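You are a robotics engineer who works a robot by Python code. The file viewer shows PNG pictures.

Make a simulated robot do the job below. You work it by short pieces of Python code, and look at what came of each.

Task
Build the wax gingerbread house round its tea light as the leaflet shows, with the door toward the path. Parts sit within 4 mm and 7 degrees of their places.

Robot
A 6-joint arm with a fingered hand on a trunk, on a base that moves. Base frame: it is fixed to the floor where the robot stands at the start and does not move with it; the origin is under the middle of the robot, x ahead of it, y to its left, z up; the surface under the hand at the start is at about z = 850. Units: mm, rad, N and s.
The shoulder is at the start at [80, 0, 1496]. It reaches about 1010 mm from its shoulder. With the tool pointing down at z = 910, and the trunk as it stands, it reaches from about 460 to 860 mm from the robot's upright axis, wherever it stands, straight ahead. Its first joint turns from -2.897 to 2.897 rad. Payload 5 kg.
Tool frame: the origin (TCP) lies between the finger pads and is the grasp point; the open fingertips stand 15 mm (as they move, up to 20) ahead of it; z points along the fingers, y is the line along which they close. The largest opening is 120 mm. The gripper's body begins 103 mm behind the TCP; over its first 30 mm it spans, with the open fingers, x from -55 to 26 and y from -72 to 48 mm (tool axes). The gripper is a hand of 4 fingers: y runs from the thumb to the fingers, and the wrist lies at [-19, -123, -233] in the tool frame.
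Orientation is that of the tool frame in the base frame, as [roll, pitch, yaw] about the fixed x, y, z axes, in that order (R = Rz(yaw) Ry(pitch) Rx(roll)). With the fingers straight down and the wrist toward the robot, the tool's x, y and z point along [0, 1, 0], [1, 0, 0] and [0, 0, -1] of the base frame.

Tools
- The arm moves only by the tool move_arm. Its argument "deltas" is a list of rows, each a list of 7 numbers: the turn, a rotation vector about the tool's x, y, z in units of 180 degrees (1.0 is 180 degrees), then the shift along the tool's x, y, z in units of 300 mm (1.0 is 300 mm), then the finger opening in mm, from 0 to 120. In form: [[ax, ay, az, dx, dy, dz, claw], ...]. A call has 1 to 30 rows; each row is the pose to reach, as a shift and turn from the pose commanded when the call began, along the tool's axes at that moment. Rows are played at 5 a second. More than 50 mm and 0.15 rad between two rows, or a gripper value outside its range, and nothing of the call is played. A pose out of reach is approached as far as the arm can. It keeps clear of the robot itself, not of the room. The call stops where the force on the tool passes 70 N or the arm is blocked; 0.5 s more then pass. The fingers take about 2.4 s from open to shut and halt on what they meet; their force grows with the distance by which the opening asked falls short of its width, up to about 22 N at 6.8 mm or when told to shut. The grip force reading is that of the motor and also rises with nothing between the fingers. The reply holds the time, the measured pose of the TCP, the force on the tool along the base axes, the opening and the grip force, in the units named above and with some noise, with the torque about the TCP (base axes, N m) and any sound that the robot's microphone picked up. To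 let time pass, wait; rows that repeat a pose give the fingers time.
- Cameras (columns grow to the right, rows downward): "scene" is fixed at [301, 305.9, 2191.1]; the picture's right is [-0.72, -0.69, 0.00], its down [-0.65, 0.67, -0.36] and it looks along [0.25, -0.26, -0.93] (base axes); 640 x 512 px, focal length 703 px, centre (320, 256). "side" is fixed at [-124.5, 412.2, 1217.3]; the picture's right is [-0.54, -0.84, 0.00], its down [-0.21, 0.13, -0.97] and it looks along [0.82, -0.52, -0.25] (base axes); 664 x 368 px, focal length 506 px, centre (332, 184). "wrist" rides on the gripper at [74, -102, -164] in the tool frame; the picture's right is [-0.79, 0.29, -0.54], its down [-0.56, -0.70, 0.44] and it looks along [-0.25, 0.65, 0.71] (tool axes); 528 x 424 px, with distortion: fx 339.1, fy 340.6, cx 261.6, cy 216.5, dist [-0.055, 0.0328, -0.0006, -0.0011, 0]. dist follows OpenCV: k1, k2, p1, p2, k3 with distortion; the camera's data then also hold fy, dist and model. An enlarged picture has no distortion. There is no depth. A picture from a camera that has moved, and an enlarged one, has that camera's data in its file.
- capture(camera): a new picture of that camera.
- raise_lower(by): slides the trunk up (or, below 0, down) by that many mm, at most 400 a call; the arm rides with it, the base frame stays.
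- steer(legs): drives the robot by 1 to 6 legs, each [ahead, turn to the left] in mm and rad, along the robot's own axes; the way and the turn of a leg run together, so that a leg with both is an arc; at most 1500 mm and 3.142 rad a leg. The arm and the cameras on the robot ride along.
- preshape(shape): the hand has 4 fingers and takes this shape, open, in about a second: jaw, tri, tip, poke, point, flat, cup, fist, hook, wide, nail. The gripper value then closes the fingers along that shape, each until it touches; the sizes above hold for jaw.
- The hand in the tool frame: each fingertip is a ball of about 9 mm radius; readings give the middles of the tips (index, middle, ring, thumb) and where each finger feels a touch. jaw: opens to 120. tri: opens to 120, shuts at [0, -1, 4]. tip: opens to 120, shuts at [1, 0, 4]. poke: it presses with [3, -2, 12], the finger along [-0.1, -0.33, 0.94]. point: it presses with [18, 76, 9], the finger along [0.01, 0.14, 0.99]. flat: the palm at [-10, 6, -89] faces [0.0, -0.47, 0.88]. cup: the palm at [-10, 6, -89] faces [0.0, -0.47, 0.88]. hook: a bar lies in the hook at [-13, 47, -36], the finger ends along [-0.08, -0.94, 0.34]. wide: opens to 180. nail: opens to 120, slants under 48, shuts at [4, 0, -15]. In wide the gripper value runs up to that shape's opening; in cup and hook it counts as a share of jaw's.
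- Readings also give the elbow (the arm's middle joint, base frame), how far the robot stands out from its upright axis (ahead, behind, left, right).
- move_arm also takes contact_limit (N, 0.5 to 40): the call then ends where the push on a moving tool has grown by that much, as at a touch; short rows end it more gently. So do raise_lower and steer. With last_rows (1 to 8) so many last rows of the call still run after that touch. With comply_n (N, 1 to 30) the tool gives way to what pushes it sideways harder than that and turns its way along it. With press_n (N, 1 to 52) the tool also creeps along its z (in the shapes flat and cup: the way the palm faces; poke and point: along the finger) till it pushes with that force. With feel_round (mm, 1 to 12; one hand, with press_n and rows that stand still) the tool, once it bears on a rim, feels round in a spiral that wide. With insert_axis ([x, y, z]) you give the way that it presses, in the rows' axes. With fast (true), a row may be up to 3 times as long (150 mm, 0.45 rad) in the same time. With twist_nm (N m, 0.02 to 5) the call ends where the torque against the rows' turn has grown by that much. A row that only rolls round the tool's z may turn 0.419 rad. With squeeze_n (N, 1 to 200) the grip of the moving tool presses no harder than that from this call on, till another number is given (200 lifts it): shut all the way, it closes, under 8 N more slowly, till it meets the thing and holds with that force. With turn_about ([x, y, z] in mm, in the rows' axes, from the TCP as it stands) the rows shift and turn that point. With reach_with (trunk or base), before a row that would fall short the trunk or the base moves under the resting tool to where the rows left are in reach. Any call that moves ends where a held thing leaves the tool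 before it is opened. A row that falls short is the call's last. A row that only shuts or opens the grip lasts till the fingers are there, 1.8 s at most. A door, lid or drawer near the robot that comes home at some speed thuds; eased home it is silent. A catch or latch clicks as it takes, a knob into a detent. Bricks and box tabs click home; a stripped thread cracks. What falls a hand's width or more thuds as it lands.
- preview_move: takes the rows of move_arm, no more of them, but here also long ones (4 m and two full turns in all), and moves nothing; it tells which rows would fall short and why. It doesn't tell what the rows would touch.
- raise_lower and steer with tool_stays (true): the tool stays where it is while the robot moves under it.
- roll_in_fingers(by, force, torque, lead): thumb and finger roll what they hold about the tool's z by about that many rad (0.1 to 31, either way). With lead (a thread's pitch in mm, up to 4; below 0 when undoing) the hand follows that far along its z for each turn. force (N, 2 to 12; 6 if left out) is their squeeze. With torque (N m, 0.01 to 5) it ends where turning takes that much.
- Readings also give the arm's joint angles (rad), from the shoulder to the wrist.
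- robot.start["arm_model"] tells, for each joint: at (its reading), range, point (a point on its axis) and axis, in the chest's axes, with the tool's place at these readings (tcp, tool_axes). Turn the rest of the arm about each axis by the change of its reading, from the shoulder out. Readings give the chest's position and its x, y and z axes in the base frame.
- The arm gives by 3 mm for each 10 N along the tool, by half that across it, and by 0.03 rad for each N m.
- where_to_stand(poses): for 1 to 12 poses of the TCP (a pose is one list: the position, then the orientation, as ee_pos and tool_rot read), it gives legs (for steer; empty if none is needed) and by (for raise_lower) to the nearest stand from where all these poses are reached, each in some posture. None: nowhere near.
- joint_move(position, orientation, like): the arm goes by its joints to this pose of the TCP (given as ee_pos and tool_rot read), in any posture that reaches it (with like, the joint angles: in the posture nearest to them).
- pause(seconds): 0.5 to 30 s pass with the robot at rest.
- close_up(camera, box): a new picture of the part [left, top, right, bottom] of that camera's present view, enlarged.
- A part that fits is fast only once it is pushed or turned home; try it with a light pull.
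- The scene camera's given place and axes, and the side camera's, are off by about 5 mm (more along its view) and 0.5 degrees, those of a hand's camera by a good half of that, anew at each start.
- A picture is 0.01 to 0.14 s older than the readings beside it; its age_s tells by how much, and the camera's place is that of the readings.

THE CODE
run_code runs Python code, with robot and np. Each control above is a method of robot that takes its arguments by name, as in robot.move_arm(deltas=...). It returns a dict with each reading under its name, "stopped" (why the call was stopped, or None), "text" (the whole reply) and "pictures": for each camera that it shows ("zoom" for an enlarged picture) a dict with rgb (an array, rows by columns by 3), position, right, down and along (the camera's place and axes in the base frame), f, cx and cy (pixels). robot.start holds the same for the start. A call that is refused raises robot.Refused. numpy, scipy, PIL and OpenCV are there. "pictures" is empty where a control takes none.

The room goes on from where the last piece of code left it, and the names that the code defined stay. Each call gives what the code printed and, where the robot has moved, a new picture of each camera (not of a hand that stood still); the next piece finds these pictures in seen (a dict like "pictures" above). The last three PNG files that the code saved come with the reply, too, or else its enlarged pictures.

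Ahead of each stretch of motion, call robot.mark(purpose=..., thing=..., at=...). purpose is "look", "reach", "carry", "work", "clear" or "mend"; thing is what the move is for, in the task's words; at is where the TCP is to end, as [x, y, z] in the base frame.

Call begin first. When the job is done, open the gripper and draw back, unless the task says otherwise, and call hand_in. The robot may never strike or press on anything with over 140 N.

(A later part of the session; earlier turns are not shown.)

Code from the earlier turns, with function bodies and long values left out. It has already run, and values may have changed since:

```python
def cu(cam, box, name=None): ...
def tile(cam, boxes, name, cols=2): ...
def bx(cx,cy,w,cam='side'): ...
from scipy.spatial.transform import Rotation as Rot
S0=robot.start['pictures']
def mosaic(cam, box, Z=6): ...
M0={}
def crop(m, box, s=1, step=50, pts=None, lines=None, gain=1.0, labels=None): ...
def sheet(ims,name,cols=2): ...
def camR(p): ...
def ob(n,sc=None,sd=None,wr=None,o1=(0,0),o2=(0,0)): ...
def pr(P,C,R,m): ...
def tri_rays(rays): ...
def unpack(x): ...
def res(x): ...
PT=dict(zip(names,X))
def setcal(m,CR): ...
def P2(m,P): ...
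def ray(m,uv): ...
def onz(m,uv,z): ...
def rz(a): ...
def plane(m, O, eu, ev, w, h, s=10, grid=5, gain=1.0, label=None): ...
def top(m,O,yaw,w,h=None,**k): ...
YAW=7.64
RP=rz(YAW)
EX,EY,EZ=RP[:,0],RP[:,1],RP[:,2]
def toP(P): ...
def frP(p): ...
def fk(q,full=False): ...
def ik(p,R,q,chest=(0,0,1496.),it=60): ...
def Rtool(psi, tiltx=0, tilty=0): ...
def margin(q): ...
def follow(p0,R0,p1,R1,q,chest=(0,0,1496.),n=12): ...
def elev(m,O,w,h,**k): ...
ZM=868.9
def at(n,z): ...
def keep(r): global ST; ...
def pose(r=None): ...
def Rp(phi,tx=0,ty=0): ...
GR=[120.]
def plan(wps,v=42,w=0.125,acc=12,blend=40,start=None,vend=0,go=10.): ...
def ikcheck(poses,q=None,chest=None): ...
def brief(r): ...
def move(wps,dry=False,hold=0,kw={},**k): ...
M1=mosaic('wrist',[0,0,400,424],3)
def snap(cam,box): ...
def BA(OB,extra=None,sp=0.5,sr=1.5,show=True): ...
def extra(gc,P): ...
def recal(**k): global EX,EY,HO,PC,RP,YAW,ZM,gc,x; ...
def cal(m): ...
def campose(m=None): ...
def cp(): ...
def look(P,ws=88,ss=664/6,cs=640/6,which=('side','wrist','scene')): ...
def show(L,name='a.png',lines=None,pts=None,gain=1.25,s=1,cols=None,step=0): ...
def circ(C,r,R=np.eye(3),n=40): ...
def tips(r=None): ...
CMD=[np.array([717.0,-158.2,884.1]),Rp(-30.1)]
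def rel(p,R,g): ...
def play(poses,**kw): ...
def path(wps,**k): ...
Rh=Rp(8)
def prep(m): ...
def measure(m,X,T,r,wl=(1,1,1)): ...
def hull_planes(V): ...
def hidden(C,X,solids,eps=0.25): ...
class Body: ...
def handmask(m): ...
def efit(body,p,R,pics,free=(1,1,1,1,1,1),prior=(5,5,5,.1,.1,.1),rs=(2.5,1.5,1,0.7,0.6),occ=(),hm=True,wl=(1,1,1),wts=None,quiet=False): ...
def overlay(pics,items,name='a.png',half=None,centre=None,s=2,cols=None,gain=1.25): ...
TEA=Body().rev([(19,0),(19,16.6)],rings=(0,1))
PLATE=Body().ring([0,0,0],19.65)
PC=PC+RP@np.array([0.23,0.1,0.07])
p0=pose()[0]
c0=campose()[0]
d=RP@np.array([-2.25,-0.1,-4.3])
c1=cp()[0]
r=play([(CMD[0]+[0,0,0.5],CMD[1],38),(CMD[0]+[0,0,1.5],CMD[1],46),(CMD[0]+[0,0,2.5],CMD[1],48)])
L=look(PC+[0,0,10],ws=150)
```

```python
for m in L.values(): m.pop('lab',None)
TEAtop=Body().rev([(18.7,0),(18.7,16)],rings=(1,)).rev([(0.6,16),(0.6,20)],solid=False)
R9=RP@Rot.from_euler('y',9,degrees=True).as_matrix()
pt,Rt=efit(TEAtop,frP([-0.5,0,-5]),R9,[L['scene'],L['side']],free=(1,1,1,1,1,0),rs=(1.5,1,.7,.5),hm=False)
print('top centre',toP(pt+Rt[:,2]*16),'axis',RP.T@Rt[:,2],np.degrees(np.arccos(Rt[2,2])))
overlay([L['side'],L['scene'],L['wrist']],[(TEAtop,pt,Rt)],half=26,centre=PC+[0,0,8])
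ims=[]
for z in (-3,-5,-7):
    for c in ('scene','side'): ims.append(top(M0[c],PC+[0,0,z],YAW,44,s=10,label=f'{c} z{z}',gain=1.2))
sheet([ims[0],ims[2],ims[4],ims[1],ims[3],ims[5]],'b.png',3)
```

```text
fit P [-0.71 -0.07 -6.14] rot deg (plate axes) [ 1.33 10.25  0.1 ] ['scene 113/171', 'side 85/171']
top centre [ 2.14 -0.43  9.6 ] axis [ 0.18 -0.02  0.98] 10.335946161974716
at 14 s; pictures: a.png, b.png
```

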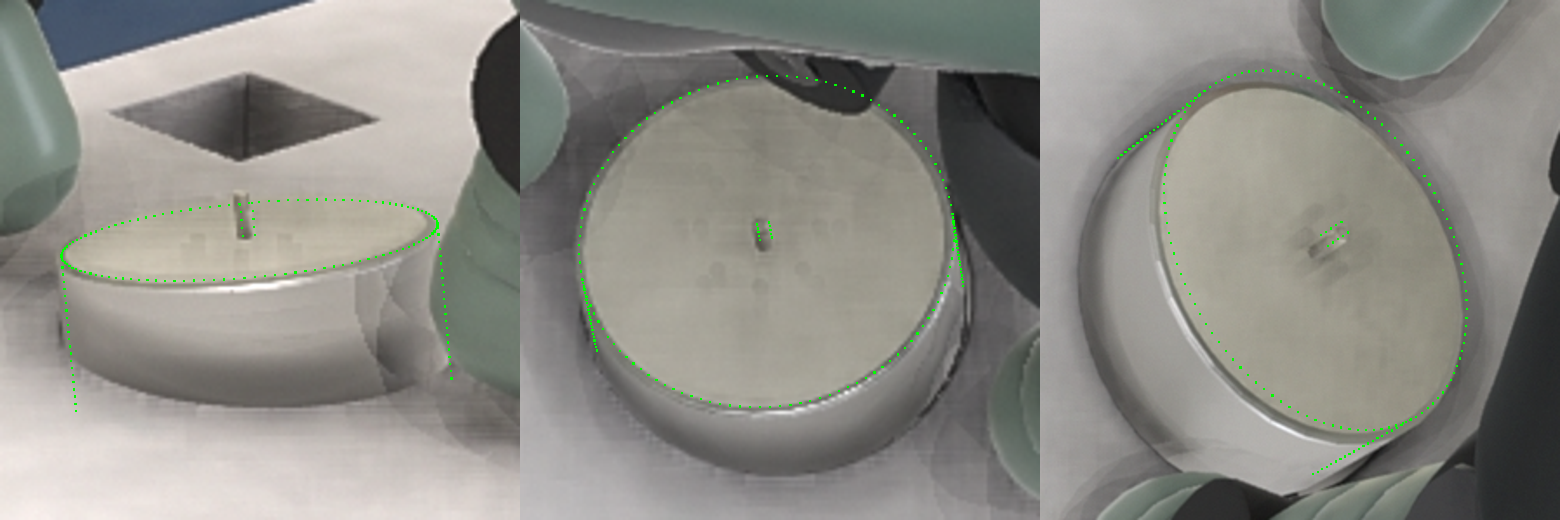

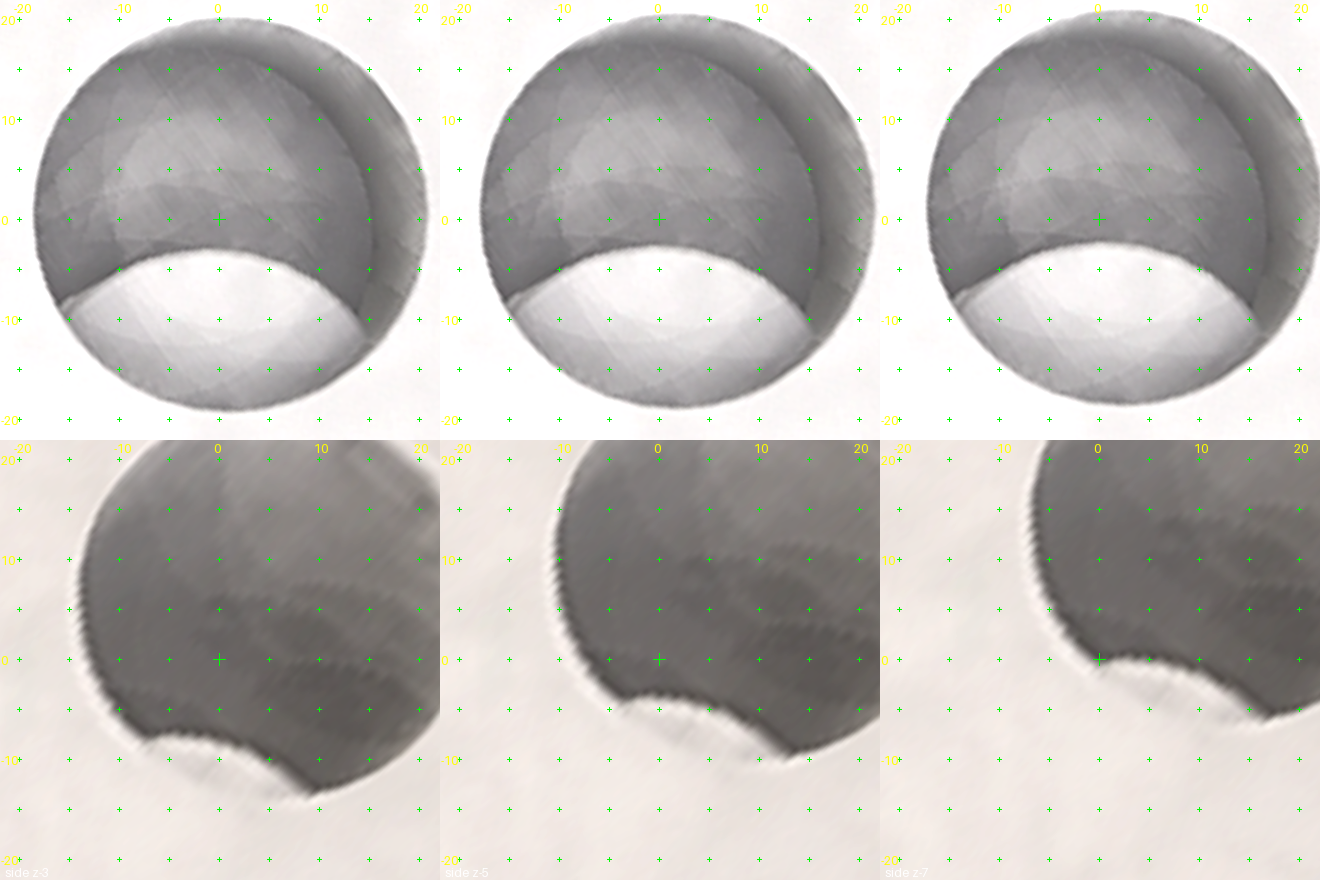

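```python
th=np.array([-0.1,-35.0,3.7])
R=CMD[1]
def tcp_for(P,R,off): return np.asarray(P)-R@np.asarray(off,float)
p1=tcp_for(frP([-14.5,0,12.6+9+2.5]),R,th)
robot.mark(purpose='mend',thing='tea light',at=[float(a) for a in p1-[0,0,6]])
r=play(path([(np.r_[CMD[0][:2],p1[2]+2],None,48,8),(p1+[0,0,2],None,48,5),(p1,None,48)],v=14,acc=6))
r=play([(CMD[0]+[0,0,-k],CMD[1],48) for k in (2,4,6,7.5)],contact_limit=3)
cp()
L=look(PC+[0,0,10],ws=150)
pt,Rt=efit(TEAtop,frP([-0.5,0,-5.8]),RP,[L['scene'],L['side']],free=(1,1,1,1,1,0),rs=(1.5,1,.7,.5),hm=True)
overlay([L['side'],L['scene'],L['wrist']],[(TEAtop,pt,Rt)],half=30,centre=PC+[0,0,8])
```

```text
rows 6 ik [0.0, 0.7, 0.02]
t 15.8 pos [611.3 -98.3 915.9] P [20.95  5.28 29.14] phi 7.95 zdir [-0.003, 0.007, -1.0] F [-0.1, -0.1, -0.4] open 50.7 gf 0.1 stopped None
   tips [0.2, 33.2, 3.9]  [-0.3, -35.1, 3.7] chest [-1.0, -0.0, 1495.8] ["joints allow a turn about the tool's z of: [2.443, -2.443]"]
   err vs cmd [0.75 0.42 1.31] [ 3.3   3.44 -0.94]
rows 4 ik [0.0, 0.72, 0.01]
t 17.5 pos [610.9 -98.6 909.1] P [20.51  5.03 22.34] phi 7.95 zdir [-0.003, 0.007, -1.0] F [-1.0, 0.3, 2.4] open 48.0 gf 0.1 stopped stopped in row 4: the force on the tool changed by as much as was asked; the commanded pose now lies on the row's line, as far along as the tool got
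   tips [0.2, 33.2, 3.9]  [0.0, -34.5, 3.9] chest [-1.4, 0.2, 1495.8] ['touch: [-, -, -, [0.8, -38.1, 14.5]]', "joints allow a turn about the tool's z of: [2.618, -2.269]", "stopped in row 4: the force on the tool changed by as much as was asked; the commanded pose now lies on the row's line, as far along as the tool got"]
   err vs cmd [0. 0. 0.] [0. 0. 0.]
campose [610.94 -98.43 909.68] P [20.57  5.2  22.92] vs read [0.04 0.17 0.58] [-0.28 -1.21  3.4 ]
fit P [-0.54 -0.17 -5.55] rot deg (plate axes) [-0.73  0.26 -0.  ] ['scene 78/97', 'side 83/136']
at 18 s; pictures: scene, wrist, side, a.png
```

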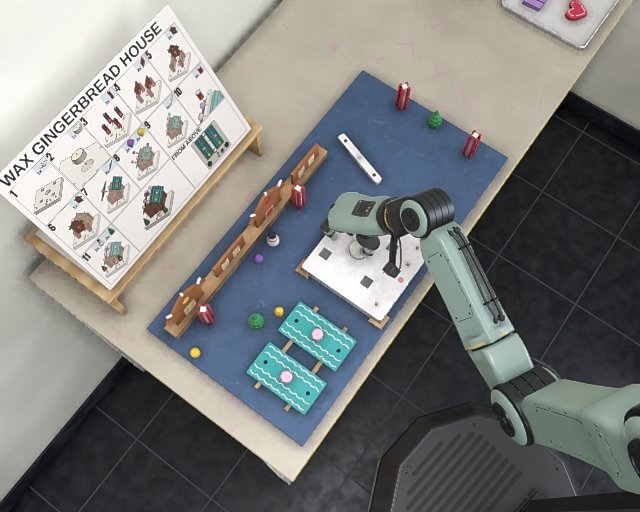

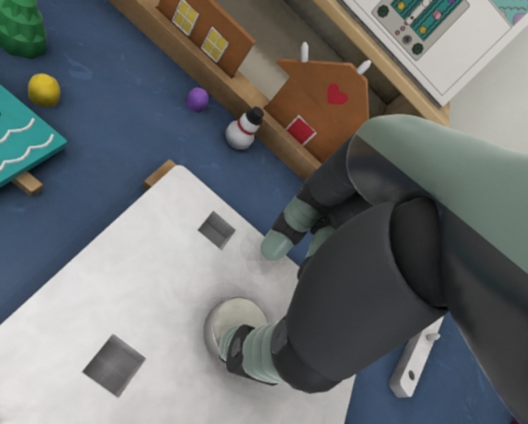

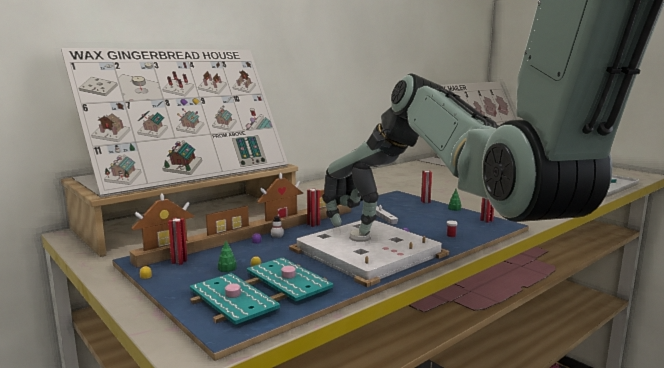

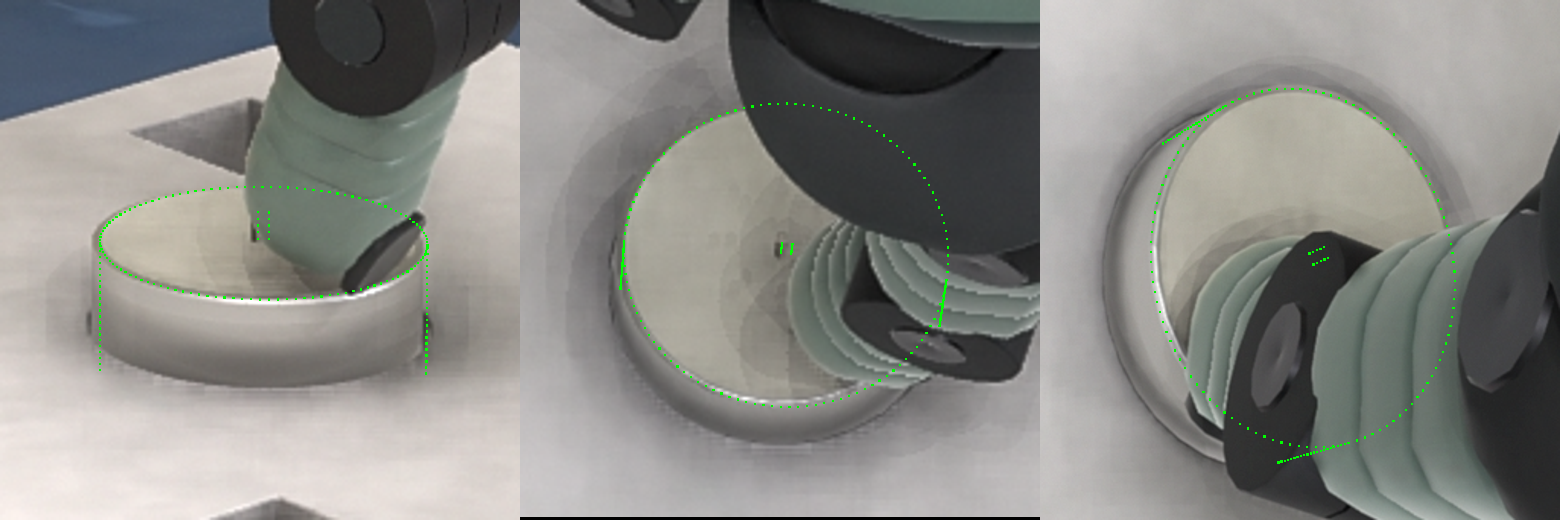

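```python
CMD[1]=Rot.from_rotvec([0.003,0,0]).as_matrix()@Rh
b=CMD[0].copy()
r=play([(b+EX*1.0+[0,0,-0.4],CMD[1],48),(b+EX*2.0+[0,0,-0.6],CMD[1],48),(b+EX*2.8+[0,0,-0.6],CMD[1],48)])
La=look(PC+[0,0,10],which=('side','scene'))
b=CMD[0].copy()
r=play([(b+EX*0.3+[0,0,1.5],CMD[1],48),(b+EX*0.6+[0,0,4],CMD[1],48),(b+EX*1+[0,0,10],CMD[1],48)])
L=look(PC+[0,0,10],ws=150)
TEAtop=Body().rev([(19,0),(19,16)],rings=(1,)).rev([(0.6,16),(0.6,20.5)],solid=False)
pt,Rt=efit(TEAtop,frP([0.5,0,-5.8]),RP,[L['scene'],L['side']],free=(1,1,1,1,1,0),rs=(1.5,1,.7,.5),hm=True)
overlay([La['side'],L['side'],L['scene']],[(TEAtop,pt,Rt),(PLATE,PC,RP)],half=30,centre=PC+[0,0,8])
```

```text
rows 3 ik [0.0, 0.73, 0.01]
t 18.6 pos [612.4 -98.9 908.3] P [21.95  4.53 21.54] phi 7.95 zdir [-0.005, 0.007, -1.0] F [-0.2, 0.2, 2.4] open 49.7 gf 0.0 stopped None
   tips [0.2, 33.2, 3.9]  [1.0, -34.9, 2.8] chest [-0.9, -0.6, 1496.0] ['touch: [-, -, -, [3.6, -39.0, 15.0]]', "joints allow a turn about the tool's z of: [3.316, -2.094]"]
   err vs cmd [-1.27 -0.68 -0.2 ] [ 3.72  5.64 -0.93]
rows 3 ik [0.0, 0.71, 0.02]
t 19.6 pos [613.7 -98.8 916.9] P [23.26  4.45 30.14] phi 8.00 zdir [0.001, 0.007, -1.0] F [0.5, -0.2, -0.4] open 49.0 gf 0.0 stopped None
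   tips [0.2, 33.2, 3.9]  [-0.8, -33.9, 2.3] chest [0.2, -0.1, 1496.5] ["joints allow a turn about the tool's z of: [2.443, -2.443]"]
   err vs cmd [-0.96 -0.72 -1.6 ] [4.17 0.38 0.04]
fit P [-0.19  1.19 -5.42] rot deg (plate axes) [ 0.29  0.48 -0.  ] ['scene 64/128', 'side 147/175']
at 20 s; pictures: scene, wrist, side, a.png
```

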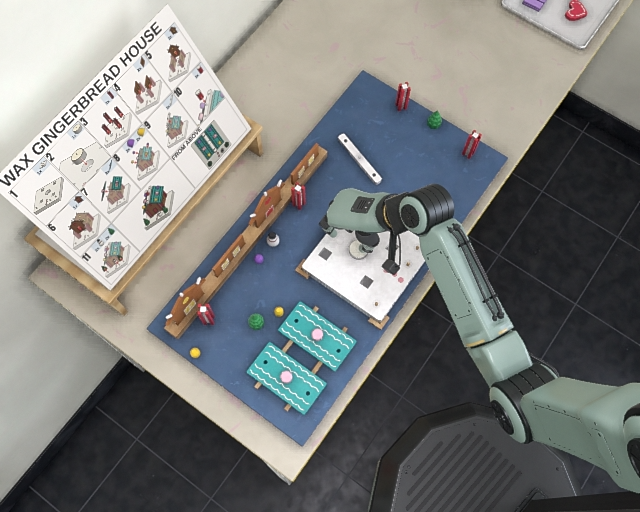

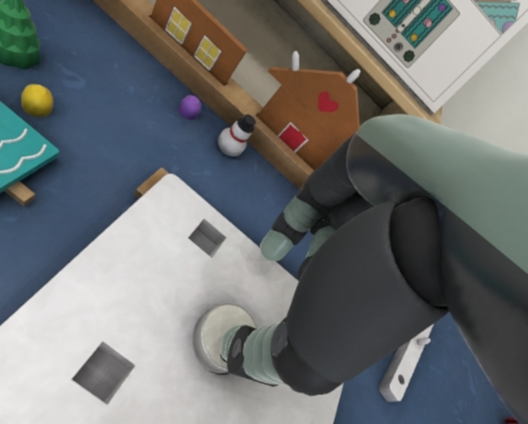

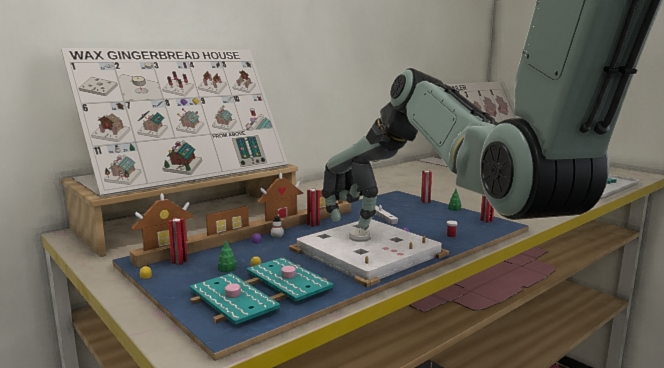

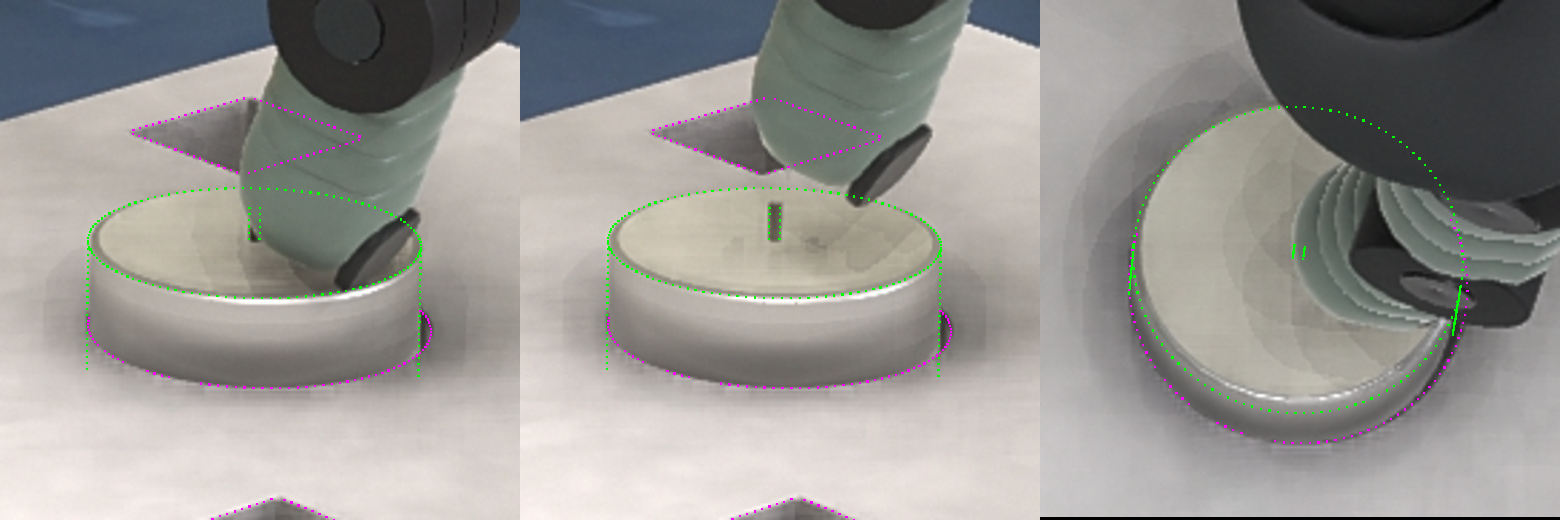

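```python
def mkpost(H=78.4,a=3.95,b=9.75,c=5.0):
    B=Body()
    for sx in (1,-1):
        for sy in (1,-1): B.box([min(sx*a,sx*b),min(sy*a,sy*b),0],[max(sx*a,sx*b),max(sy*a,sy*b),H],step=1.5,trim=0.9)
    B.box([-c,-c,0],[c,c,H],edges=False)
    B.poly([[c,c,H],[c,-c,H],[-c,-c,H],[-c,c,H]],trim=1.5)
    return B
print([PT['post_'+k][2]-ZM for k in 'ABCD'])
POST=mkpost(); PP={}
for k,phi in zip('ABCD',(-36,-2,0,36.6)):
    pics=[M0['scene'],M0['side']]
    PP[k]=efit(POST,np.r_[PT['post_'+k][:2],ZM],RP@rz(phi),pics,free=(1,1,1,0,0,1),hm=False,rs=(1.2,.8,.6),wl=(0.6,1.5,1))
k='D'
overlay([M0['side'],M0['scene']],[(POST,*PP[k])],half=(30,48),centre=PP[k][0]+[0,0,39])
```

```text
[np.float64(78.31335123164854), np.float64(78.42441853290813), np.float64(78.37450089012111), np.float64(78.31553912522133)]
fit P [ 122.08 -338.61  -22.45] rot deg (plate axes) [  0.     0.   -37.21] ['scene 386/445', 'side 335/432']
fit P [ -58.35 -325.74  -22.34] rot deg (plate axes) [ 0.    0.   -2.23] ['scene 404/447', 'side 356/432']
fit P [162.86 -18.78 -22.58] rot deg (plate axes) [ 0.    0.   -1.46] ['scene 362/451', 'side 382/432']
fit P [156.82 283.43 -22.44] rot deg (plate axes) [ 0.    0.   36.06] ['scene 291/462', 'side 315/432']
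at 20 s; pictures: a.png
```

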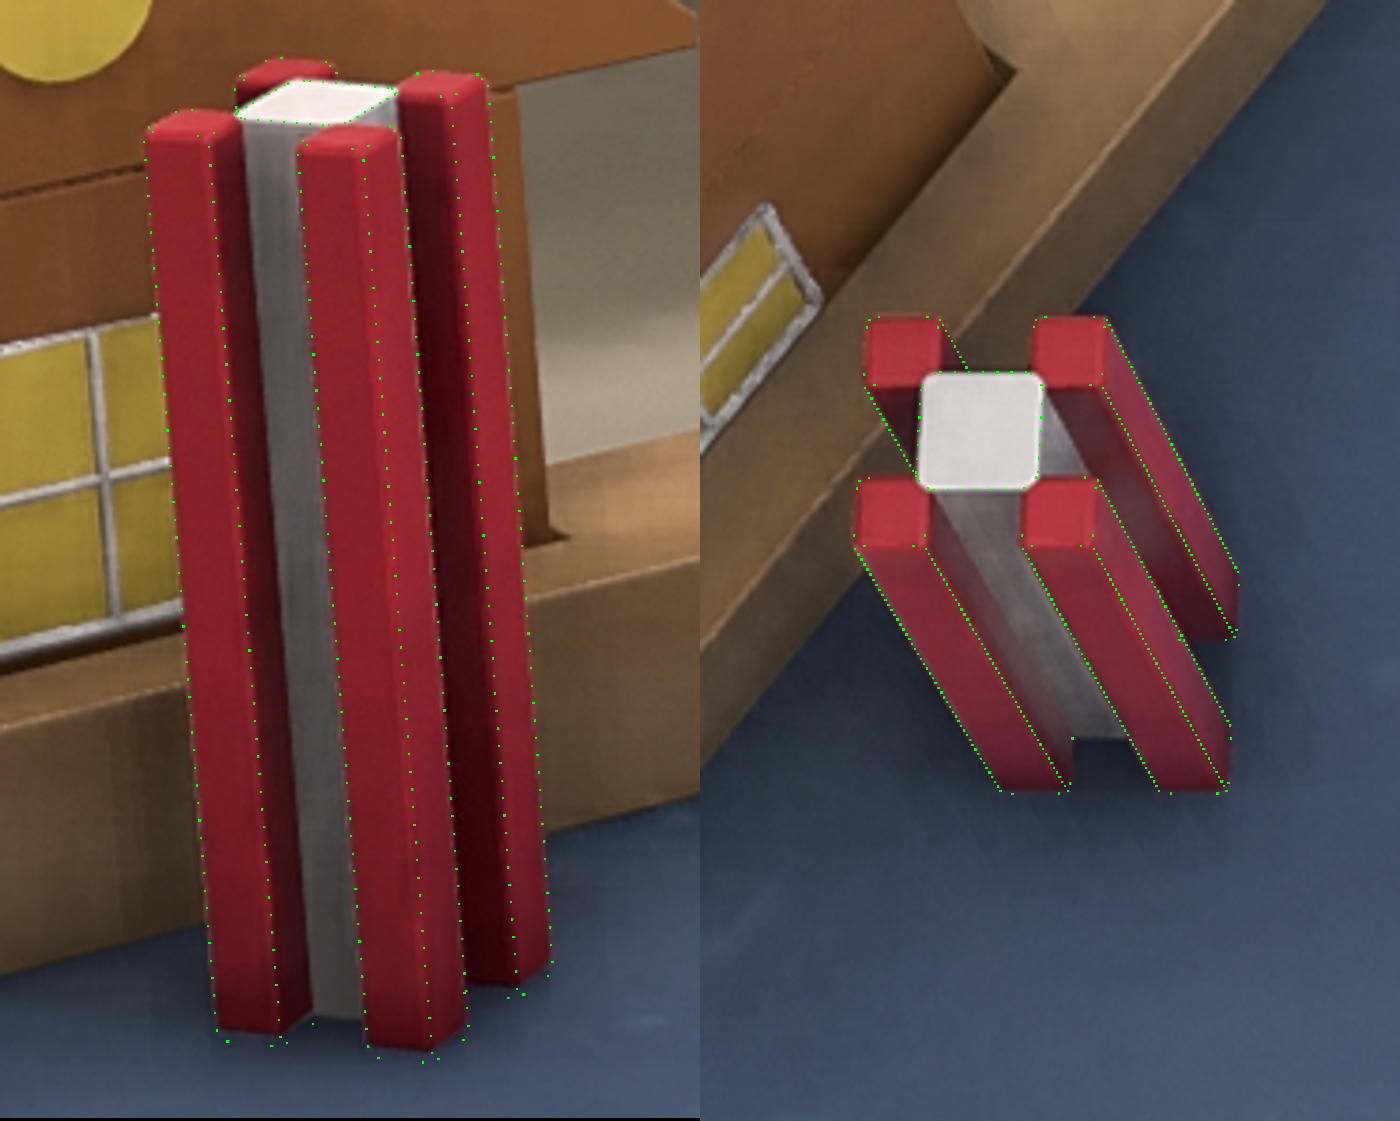

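```python
ZM=864.8; POST=mkpost(77.6,3.95,9.7)
for k in PP: PP[k][0][2]=ZM
p,R=pose()
c=p+[0,0,60]
Lh=look(c,ss=190,cs=150,which=('side','scene'))
sheet([crop(Lh['side'],[130,0,530,368],2,25,gain=1.7),crop(Lh['scene'],[100,50,560,480],1.7,50,gain=1.2)],'a.png')
```

```text
at 20 s; pictures: a.png
```

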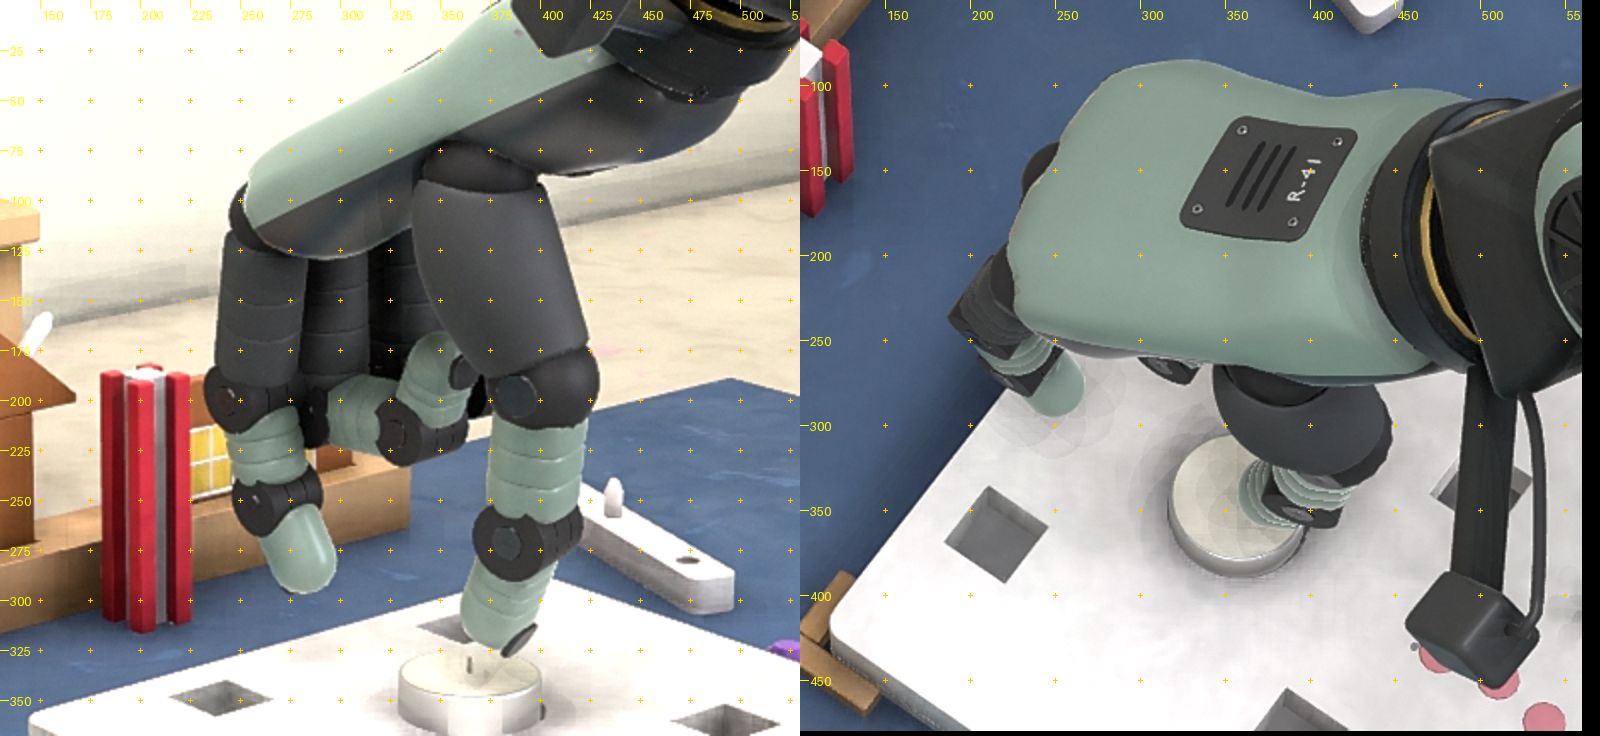

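```python
for n,a,b in [('idx tip',(281,281),(249,279)),('idx DIP',(268,253),(226,266)),('idx PIP',(256,198),(207,231)),('th IP',(394,271),(398,345)),('th MCP',(403,193),(420,312)),('th CMC',(370,95),(382,266)),('mid DIP',(338,215),(318,262))]:
    print(n,(tri_rays([ray(Lh['side'],a),ray(Lh['scene'],b)])-p)@R)
def handspheres(g,shape='tip'):
    k=(g-48)/2
    ch=[[([0.3,33+k,4],9),([4,44+.75*k,-14],11),([9,46+.4*k,-41],13),([13,36,-90],15)],
        [([0,-35-k,3.7],9.5),([0,-48-.8*k,-21],12.5),([0,-50-.45*k,-58],14),([0,-42-.2*k,-85],20),([0,-33,-105],19)],
        [([-12,-4,-55],9),([-12,12,-36],11),([-13,40,-38],13),([-12,36,-90],14)],
        [([-33,-8,-65],9),([-34,8,-45],11),([-35,36,-42],13),([-36,32,-90],14)]]
    S=[]
    for c in ch:
        for (a,ra),(b,rb) in zip(c[:-1],c[1:]):
            for t in np.linspace(0,1,5): S.append(np.r_[np.array(a)*(1-t)+np.array(b)*t,ra*(1-t)+rb*t])
    S.append([74,-102,-164,22])
    return np.array(S)
ims=[]
for c,m in Lh.items():
    ls=[]
    for s in handspheres(48):
        u=P2(m,p+R@s[:3]); k=m['f']/np.linalg.norm(p+R@s[:3]-m['C']); ls.append(circ([u[0],u[1],0],s[3]*k)[:,:2])
    ims.append(crop(m,[130,0,560,440],1.7,0,gain=1.4,lines=ls))
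sheet(ims,'a.png')
```

```text
idx tip [ 2.18 33.18  0.38]
idx DIP [  5.85  41.71 -14.41]
idx PIP [  5.61  51.5  -43.59]
th IP [  7.   -45.76 -23.19]
th MCP [  5.85 -51.08 -65.49]
th CMC [  13.71  -33.82 -114.58]
mid DIP [ -4.8    1.48 -41.5 ]
at 20 s; pictures: a.png
```

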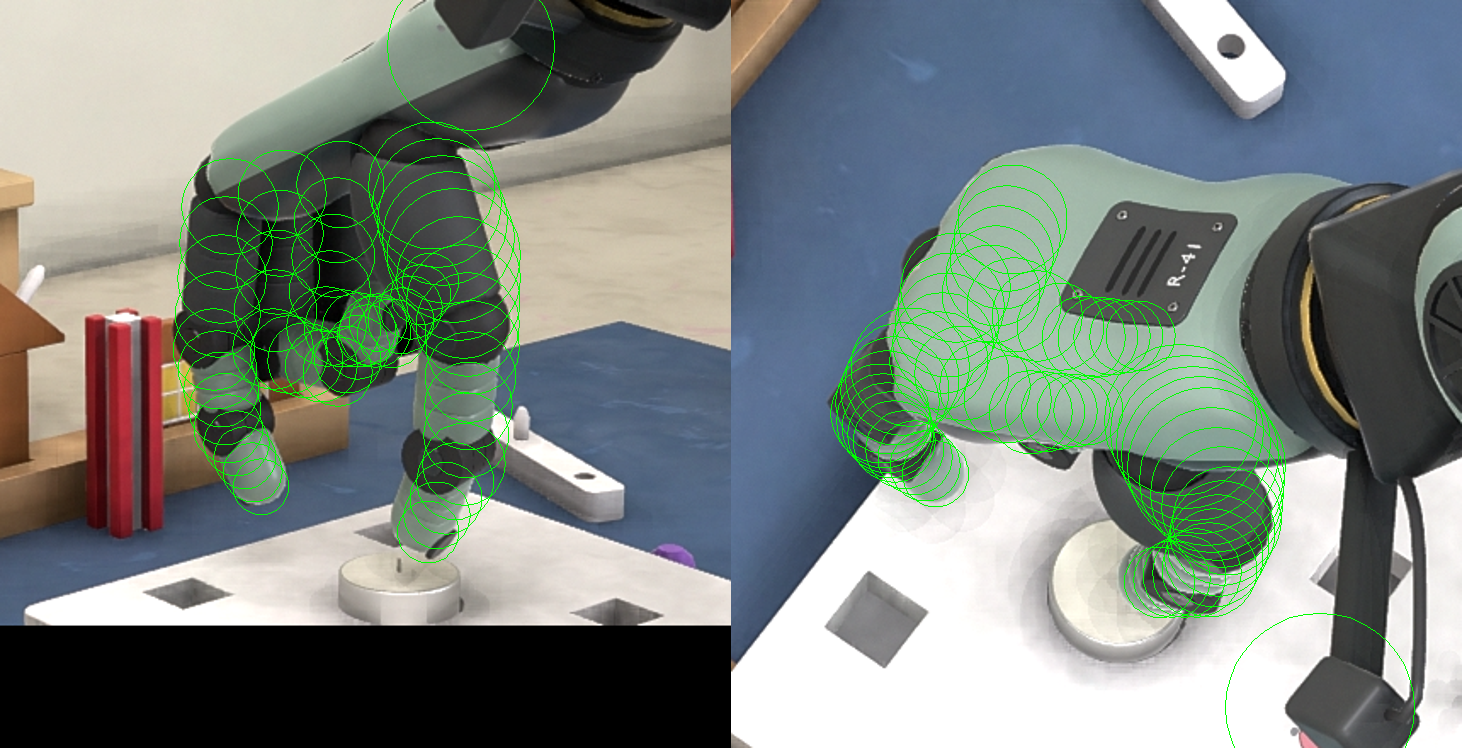

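```python
def handspheres(g,shape='tip'):
    k=(g-48)/2
    ch=[[([0.5,33+k,4],9),([4,43+.75*k,-15],11),([7,49+.4*k,-43],13),([13,36,-92],14)],
        [([0,-35-k,3.7],9.5),([4,-46-.8*k,-23],12),([5,-50-.45*k,-64],13),([7,-43-.2*k,-88],18),([8,-33,-112],18)],
        [([-12,-4,-58],9),([-11,8,-40],11),([-13,38,-42],13),([-12,36,-92],14)],
        [([-33,-8,-68],9),([-34,6,-48],11),([-35,35,-45],13),([-36,32,-92],14)]]
    S=[]
    for c in ch:
        for (a,ra),(b,rb) in zip(c[:-1],c[1:]):
            for t in np.linspace(0,1,5): S.append(np.r_[np.array(a)*(1-t)+np.array(b)*t,ra*(1-t)+rb*t])
    S+=[[74,-102,-164,20],[-15,-30,-135,32],[-19,-80,-170,38],[-19,-123,-233,50]]
    return np.array(S)
def rx(a): return Rot.from_euler('x',a,degrees=True).as_matrix()
def ry(a): return Rot.from_euler('y',a,degrees=True).as_matrix()
def mkwall(w=44.2,H=61.7,t=3.0):
    return Body().box([-t,-w,0],[t,w,H],step=1.5)
def mkgable(w=39.2,H1=63.0,t=3.0,e=55.5,a=8.8,Ht=105.2,py=38.6,pz=80.3,sl=40,pl=16.3):
    B=Body().box([-t,-w,0],[t,w,H1+1],edges=False)
    for sx in (1,-1):
        for sy in (1,-1): B.seg([sx*t,sy*w,0],[sx*t,sy*w,H1],1.5)
        B.seg([sx*t,-w,0],[sx*t,w,0],1.5)
    V=[[-t,-e,H1],[-t,e,H1],[-t,e,H1+2],[-t,a,Ht],[-t,-a,Ht],[-t,-e,H1+2]]
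    B.prism(V,np.array([2*t,0,0]),edges=False)
    for x_ in (-t,t):
        for sy in (1,-1): B.seg([x_,sy*e,H1+2],[x_,sy*a,Ht],1.5); B.seg([x_,sy*w,H1],[x_,sy*e,H1],1.5)
        B.seg([x_,-a,Ht],[x_,a,Ht],1.5)
    B.rev([(3,0),(3,8.5),(1.3,12)],C=(0,0,Ht))
    for sy in (1,-1): B.rev([(3,0),(3,pl-3.5),(1.3,pl)],C=(0,sy*py,pz),R=rx(-sy*sl))
    return B
WALL=mkwall(); GABLE=mkgable()
ZMP=ZM-PC[2]
def rackocc(): return [hull_planes(np.array([frP([x_,y_,z_]) for x_ in (180,210) for y_ in (-142,349) for z_ in (ZMP,0.2)]))]
W={}
for n,b,y in [('wR',WALL,-85),('gF',GABLE,39.7),('wL',WALL,164.6),('gB',GABLE,289.3)]:
    occ=rackocc()+[hull_planes(np.array([PP[k][0]+PP[k][1]@[a,b_,z] for a in(-10.5,10.5) for b_ in (-10.5,10.5) for z in (0,78)])) for k in 'CD']
    W[n]=[b,*efit(b,frP([195.3,y,ZMP]),RP,[M0['scene'],M0['side']]+([M1] if n in('gF','wR') else []),hm=False,rs=(1.2,.8,.6),occ=occ,prior=(5,5,5,.03,.03,.03))]
overlay([M0['side'],M1],[W['gF']],half=(62,62),centre=W['gF'][1]+[0,0,62])
overlay([M0['side'],M0['scene']],[W['wL']],'b.png',half=(52,36),centre=W['wL'][1]+[0,0,40])
```

```text
fit P [196.07 -84.75 -22.  ] rot deg (plate axes) [ 0.05 -0.42  0.26] ['scene 168/194', 'side 88/112', 'wrist 135/162']
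fit P [196.43  40.05 -21.66] rot deg (plate axes) [ 0.09 -0.41  0.07] ['scene 256/357', 'side 241/350', 'wrist 115/358']
fit P [196.62 164.77 -22.01] rot deg (plate axes) [ 0.1  -0.66  0.24] ['scene 190/194', 'side 183/193']
fit P [196.98 289.22 -21.13] rot deg (plate axes) [-0.28 -0.78 -0.08] ['scene 289/361', 'side 277/394']
at 20 s; pictures: a.png, b.png
```

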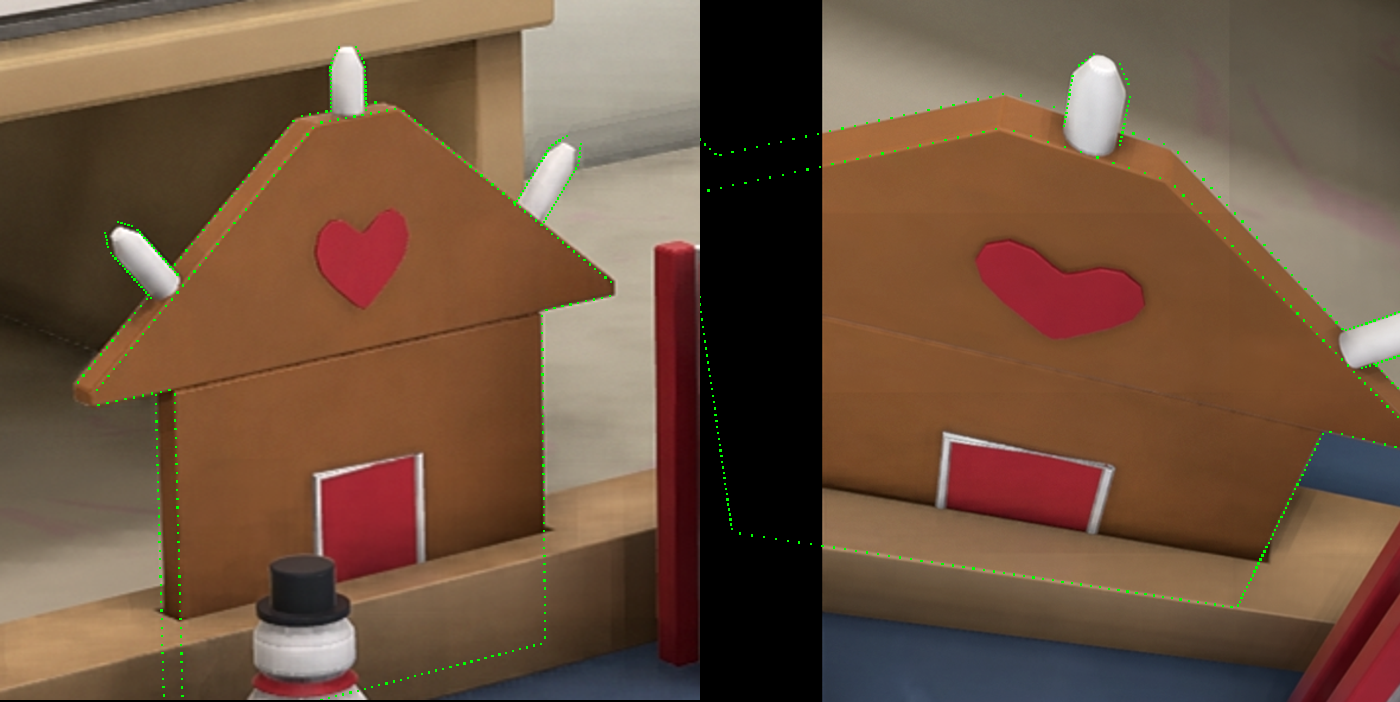

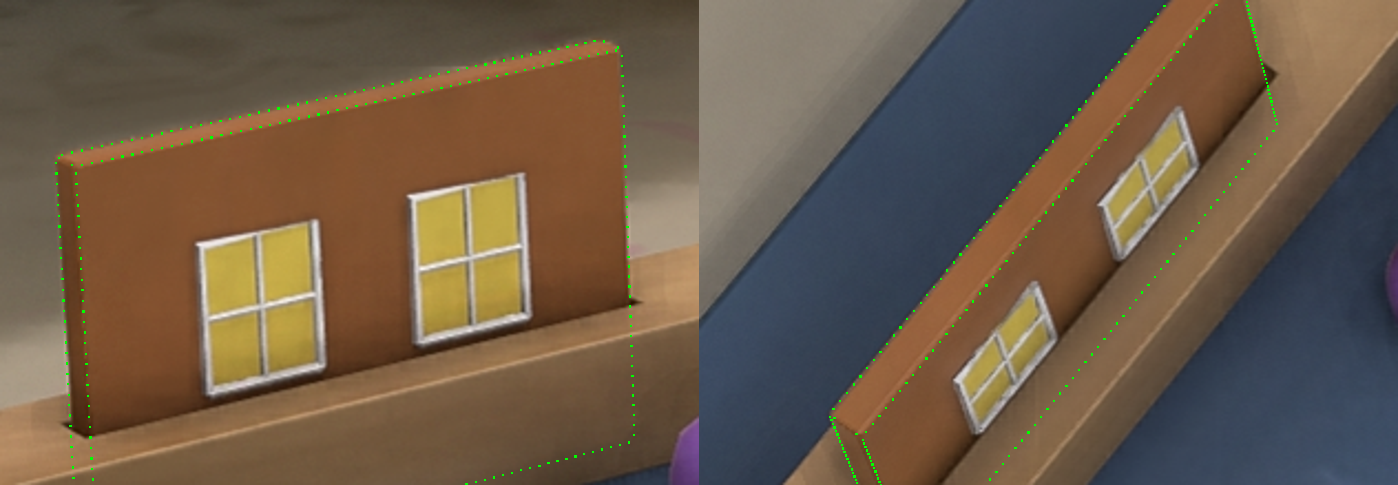

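```python
for k in 'ABCD': W['post'+k]=[POST,*PP[k]]
def boxb(lo,hi): return Body().box(lo,hi,edges=False)
W['rack']=[boxb([179,-143,ZMP],[211,350,0.2]),PC,RP]
W['mat']=[boxb([-133,-369,-60],[245,369,ZMP]),PC,RP]
W['plate']=[boxb([-117,-95,ZMP],[73,95,0]),PC,RP]
W['stand']=[boxb([292,-85,ZMP],[420,420,76]).prism([[315,-75,76],[420,-75,76],[420,-75,340],[405,-75,340]],np.array([0,480,0]),edges=False),PC,RP]
W['tea']=[TEA,frP([0.6,0,-5.6]),RP]
GUM=Body().rev([(8.85,0),(8.85,9),(8.0,12.3),(7.0,14),(3.8,16.6)],rings=(0,))
CHIM=Body().rev([(8.85,0),(8.85,24.3)],rings=(0,)).rev([(10.2,24.3),(10.2,28.2)],rings=(0,1))
TREE=Body().rev([(15.5,0),(15.5,8),(14.4,13.5),(11.4,25),(8,35),(1,50.5)])
SNOW=Body().rev([(7.5,0),(11,4),(12.6,8),(12.6,13.5),(8.3,20.5)]).rev([(8.4,20.5),(8.4,30),(7.6,34.5)]).rev([(5.3,34.5),(5.3,41.3)],rings=(1,))
def t2(n,a,b,c1='scene',c2='side'): return tri_rays([ray(M0[c1],a),ray(M0[c2],b)])
G={'yL':t2('',(358,1752),(245,647)),'yM':t2('',(863,1505),(906,587)),'pM':t2('',(740,1185),(910,446)),'pR':t2('',(1557,905),(374,666),'scene','wrist')}
for n in G: W[n]=[GUM,*efit(GUM,np.r_[G[n][:2],ZM],RP,[M0['scene'],M0['wrist'] if n=='pR' else M0['side']],free=(1,1,0,0,0,0),hm=False,rs=(1.5,1,.6))]
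W['chim']=[CHIM,*efit(CHIM,np.r_[PT['chim'][:2],ZM],RP,[M0['scene'],M0['side']],free=(1,1,1,0,0,0),hm=False,rs=(1.2,.8,.6))]
W['snow']=[SNOW,*efit(SNOW,np.r_[PT['hat'][:2],ZM],RP,[M0['scene'],M0['side']],free=(1,1,1,0,0,0),hm=False,rs=(1.2,.8,.6))]
for n in ('treeL','treeR'): W[n]=[TREE,np.r_[PT[n][:2],ZM],RP]
def mkroof(l=68,w=37.5,t=6,rk=10.9,hk=12):
    B=Body().box([-l,-w,0],[l,w,t],step=2,trim=2)
    B.rev([(rk,t),(rk,t+hk-1),(rk-1.2,t+hk)],rings=(0,))
    for s in (1,-1): B.ring([s*49.9,0,t],4.1,step=.7)
    return B
ROOF=mkroof()
for n in 'RL':
    c=(PT[f'rf_{n}0']+PT[f'rf_{n}1'])/2
    W['roof'+n]=[ROOF,*efit(ROOF,c-[0,0,6],RP,[M0['scene'],M0['side']],free=(1,1,1,0,0,1),hm=False,rs=(2.5,1.5,.8,.6))]
def mkridge(l=65.5,w=7.6,h=12):
    B=Body().box([-l,-w,0],[l,w,h],step=1.5,trim=3)
    for s in (1,-1): B.ring([s*49.9,0,h],3.9,step=.7)
    return B.rev([(2.8,h),(2.8,h+7.5),(1.3,h+11)])
RIDGE=mkridge(); d=PT['rid_0']-PT['rid_1']; c=(PT['rid_0']+PT['rid_1'])/2
W['ridge']=[RIDGE,*efit(RIDGE,c-[0,0,12],rz(np.degrees(np.arctan2(d[1],d[0]))),[M0['scene'],M0['side']],free=(1,1,1,0,0,1),hm=False,rs=(2.5,1.5,.8,.6))]
def sdist(X,item):
    b,p,R=item; Y=(X-p)@R
    return np.min([np.max(Y@E[:,:3].T+E[:,3],1) for E in b.solids],0)
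def clear(poses,skip=(),held=None,n=4,shape='tip',top=4,start=True):
    P=([(CMD[0],CMD[1],GR[0])] if start else [])+list(poses); out={}
    for (p0,R0,g0),(p1,R1,g1) in zip(P[:-1],P[1:]):
        rv=Rot.from_matrix(R0.T@R1).as_rotvec()
        for t in np.arange(1,n+1)/n:
            p=p0+(p1-p0)*t; R=R0@Rot.from_rotvec(rv*t).as_matrix(); g=g0+(g1-g0)*t
            S=handspheres(max(g,held[3] if held else 0),shape); X=S[:,:3]@R.T+p
            if held: Xh=(np.array(held[0].X if len(held[0].X) else [[0,0,0]])[::3]@held[2].T+held[1])@R.T+p
            for k,it in W.items():
                if k in skip: continue
                out[k]=min(out.get(k,1e9),(sdist(X,it)-S[:,3]).min())
                if held: out['held-'+k]=min(out.get('held-'+k,1e9),sdist(Xh,it).min())
    print('clear',[(k,round(float(v),1)) for k,v in sorted(out.items(),key=lambda a:a[1])[:top]])
def phi_of(R): y=RP.T@R[:,0]; return np.degrees(np.arctan2(y[1],y[0]))
PIN=np.array([0.6,-0.5,4.3])
pc,Rc=W['postC'][1:]; Rg=Rp(phi_of(Rc)-90); g=tcp_for(pc+[0,0,77.6-11],Rg,PIN)
ps=path([(frP([45,0,85]),Rp(-15),44,30),(g+[0,0,50],Rg,34,25),(g+[0,0,22],Rg,34)])
clear(ps); print(len(ps),ikcheck(ps)[:3]); clear(ps[-1:]+[(g,Rg,34)],start=False)
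overlay([M0['side'],M0['scene']],[W['roofL']],half=(75,60),centre=W['roofL'][1])
overlay([M0['side'],M0['scene']],[W['ridge']],'b.png',half=(60,55),centre=W['ridge'][1])
```

```text
fit P [136.7  349.99 -21.96] rot deg (plate axes) [0. 0. 0.] ['scene 63/64', 'side 77/78']
fit P [ 56.31 190.74 -21.96] rot deg (plate axes) [0. 0. 0.] ['scene 63/63', 'side 52/78']
fit P [155.47 126.92 -21.96] rot deg (plate axes) [0. 0. 0.] ['scene 64/64', 'side 78/78']
fit P [  -8.35 -116.68  -21.96] rot deg (plate axes) [0. 0. 0.] ['scene 63/63', 'wrist 66/68']
fit P [ -65.6  -190.17  -22.01] rot deg (plate axes) [0. 0. 0.] ['scene 183/190', 'side 205/208']
fit P [155.65  78.84 -22.49] rot deg (plate axes) [0. 0. 0.] ['scene 80/103', 'side 110/151']
fit P [-33.92 186.82 -14.87] rot deg (plate axes) [ 0.    0.   -0.02] ['scene 219/450', 'side 219/455']
fit P [-34.84 286.33 -14.84] rot deg (plate axes) [ 0.    0.   -0.01] ['scene 223/450', 'side 217/454']
fit P [ 120.13 -176.76  -21.9 ] rot deg (plate axes) [  0.     0.   -18.08] ['scene 269/379', 'side 274/372']
clear [('postC', 7.8), ('tea', 8.1), ('gF', 12.7), ('plate', 19.1)]
19 (np.float64(0.0), np.float64(0.42), np.float64(0.15))
clear [('postC', 7.8), ('gF', 11.7), ('wR', 16.0), ('rack', 35.5)]
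at 20 s; pictures: a.png, b.png
```

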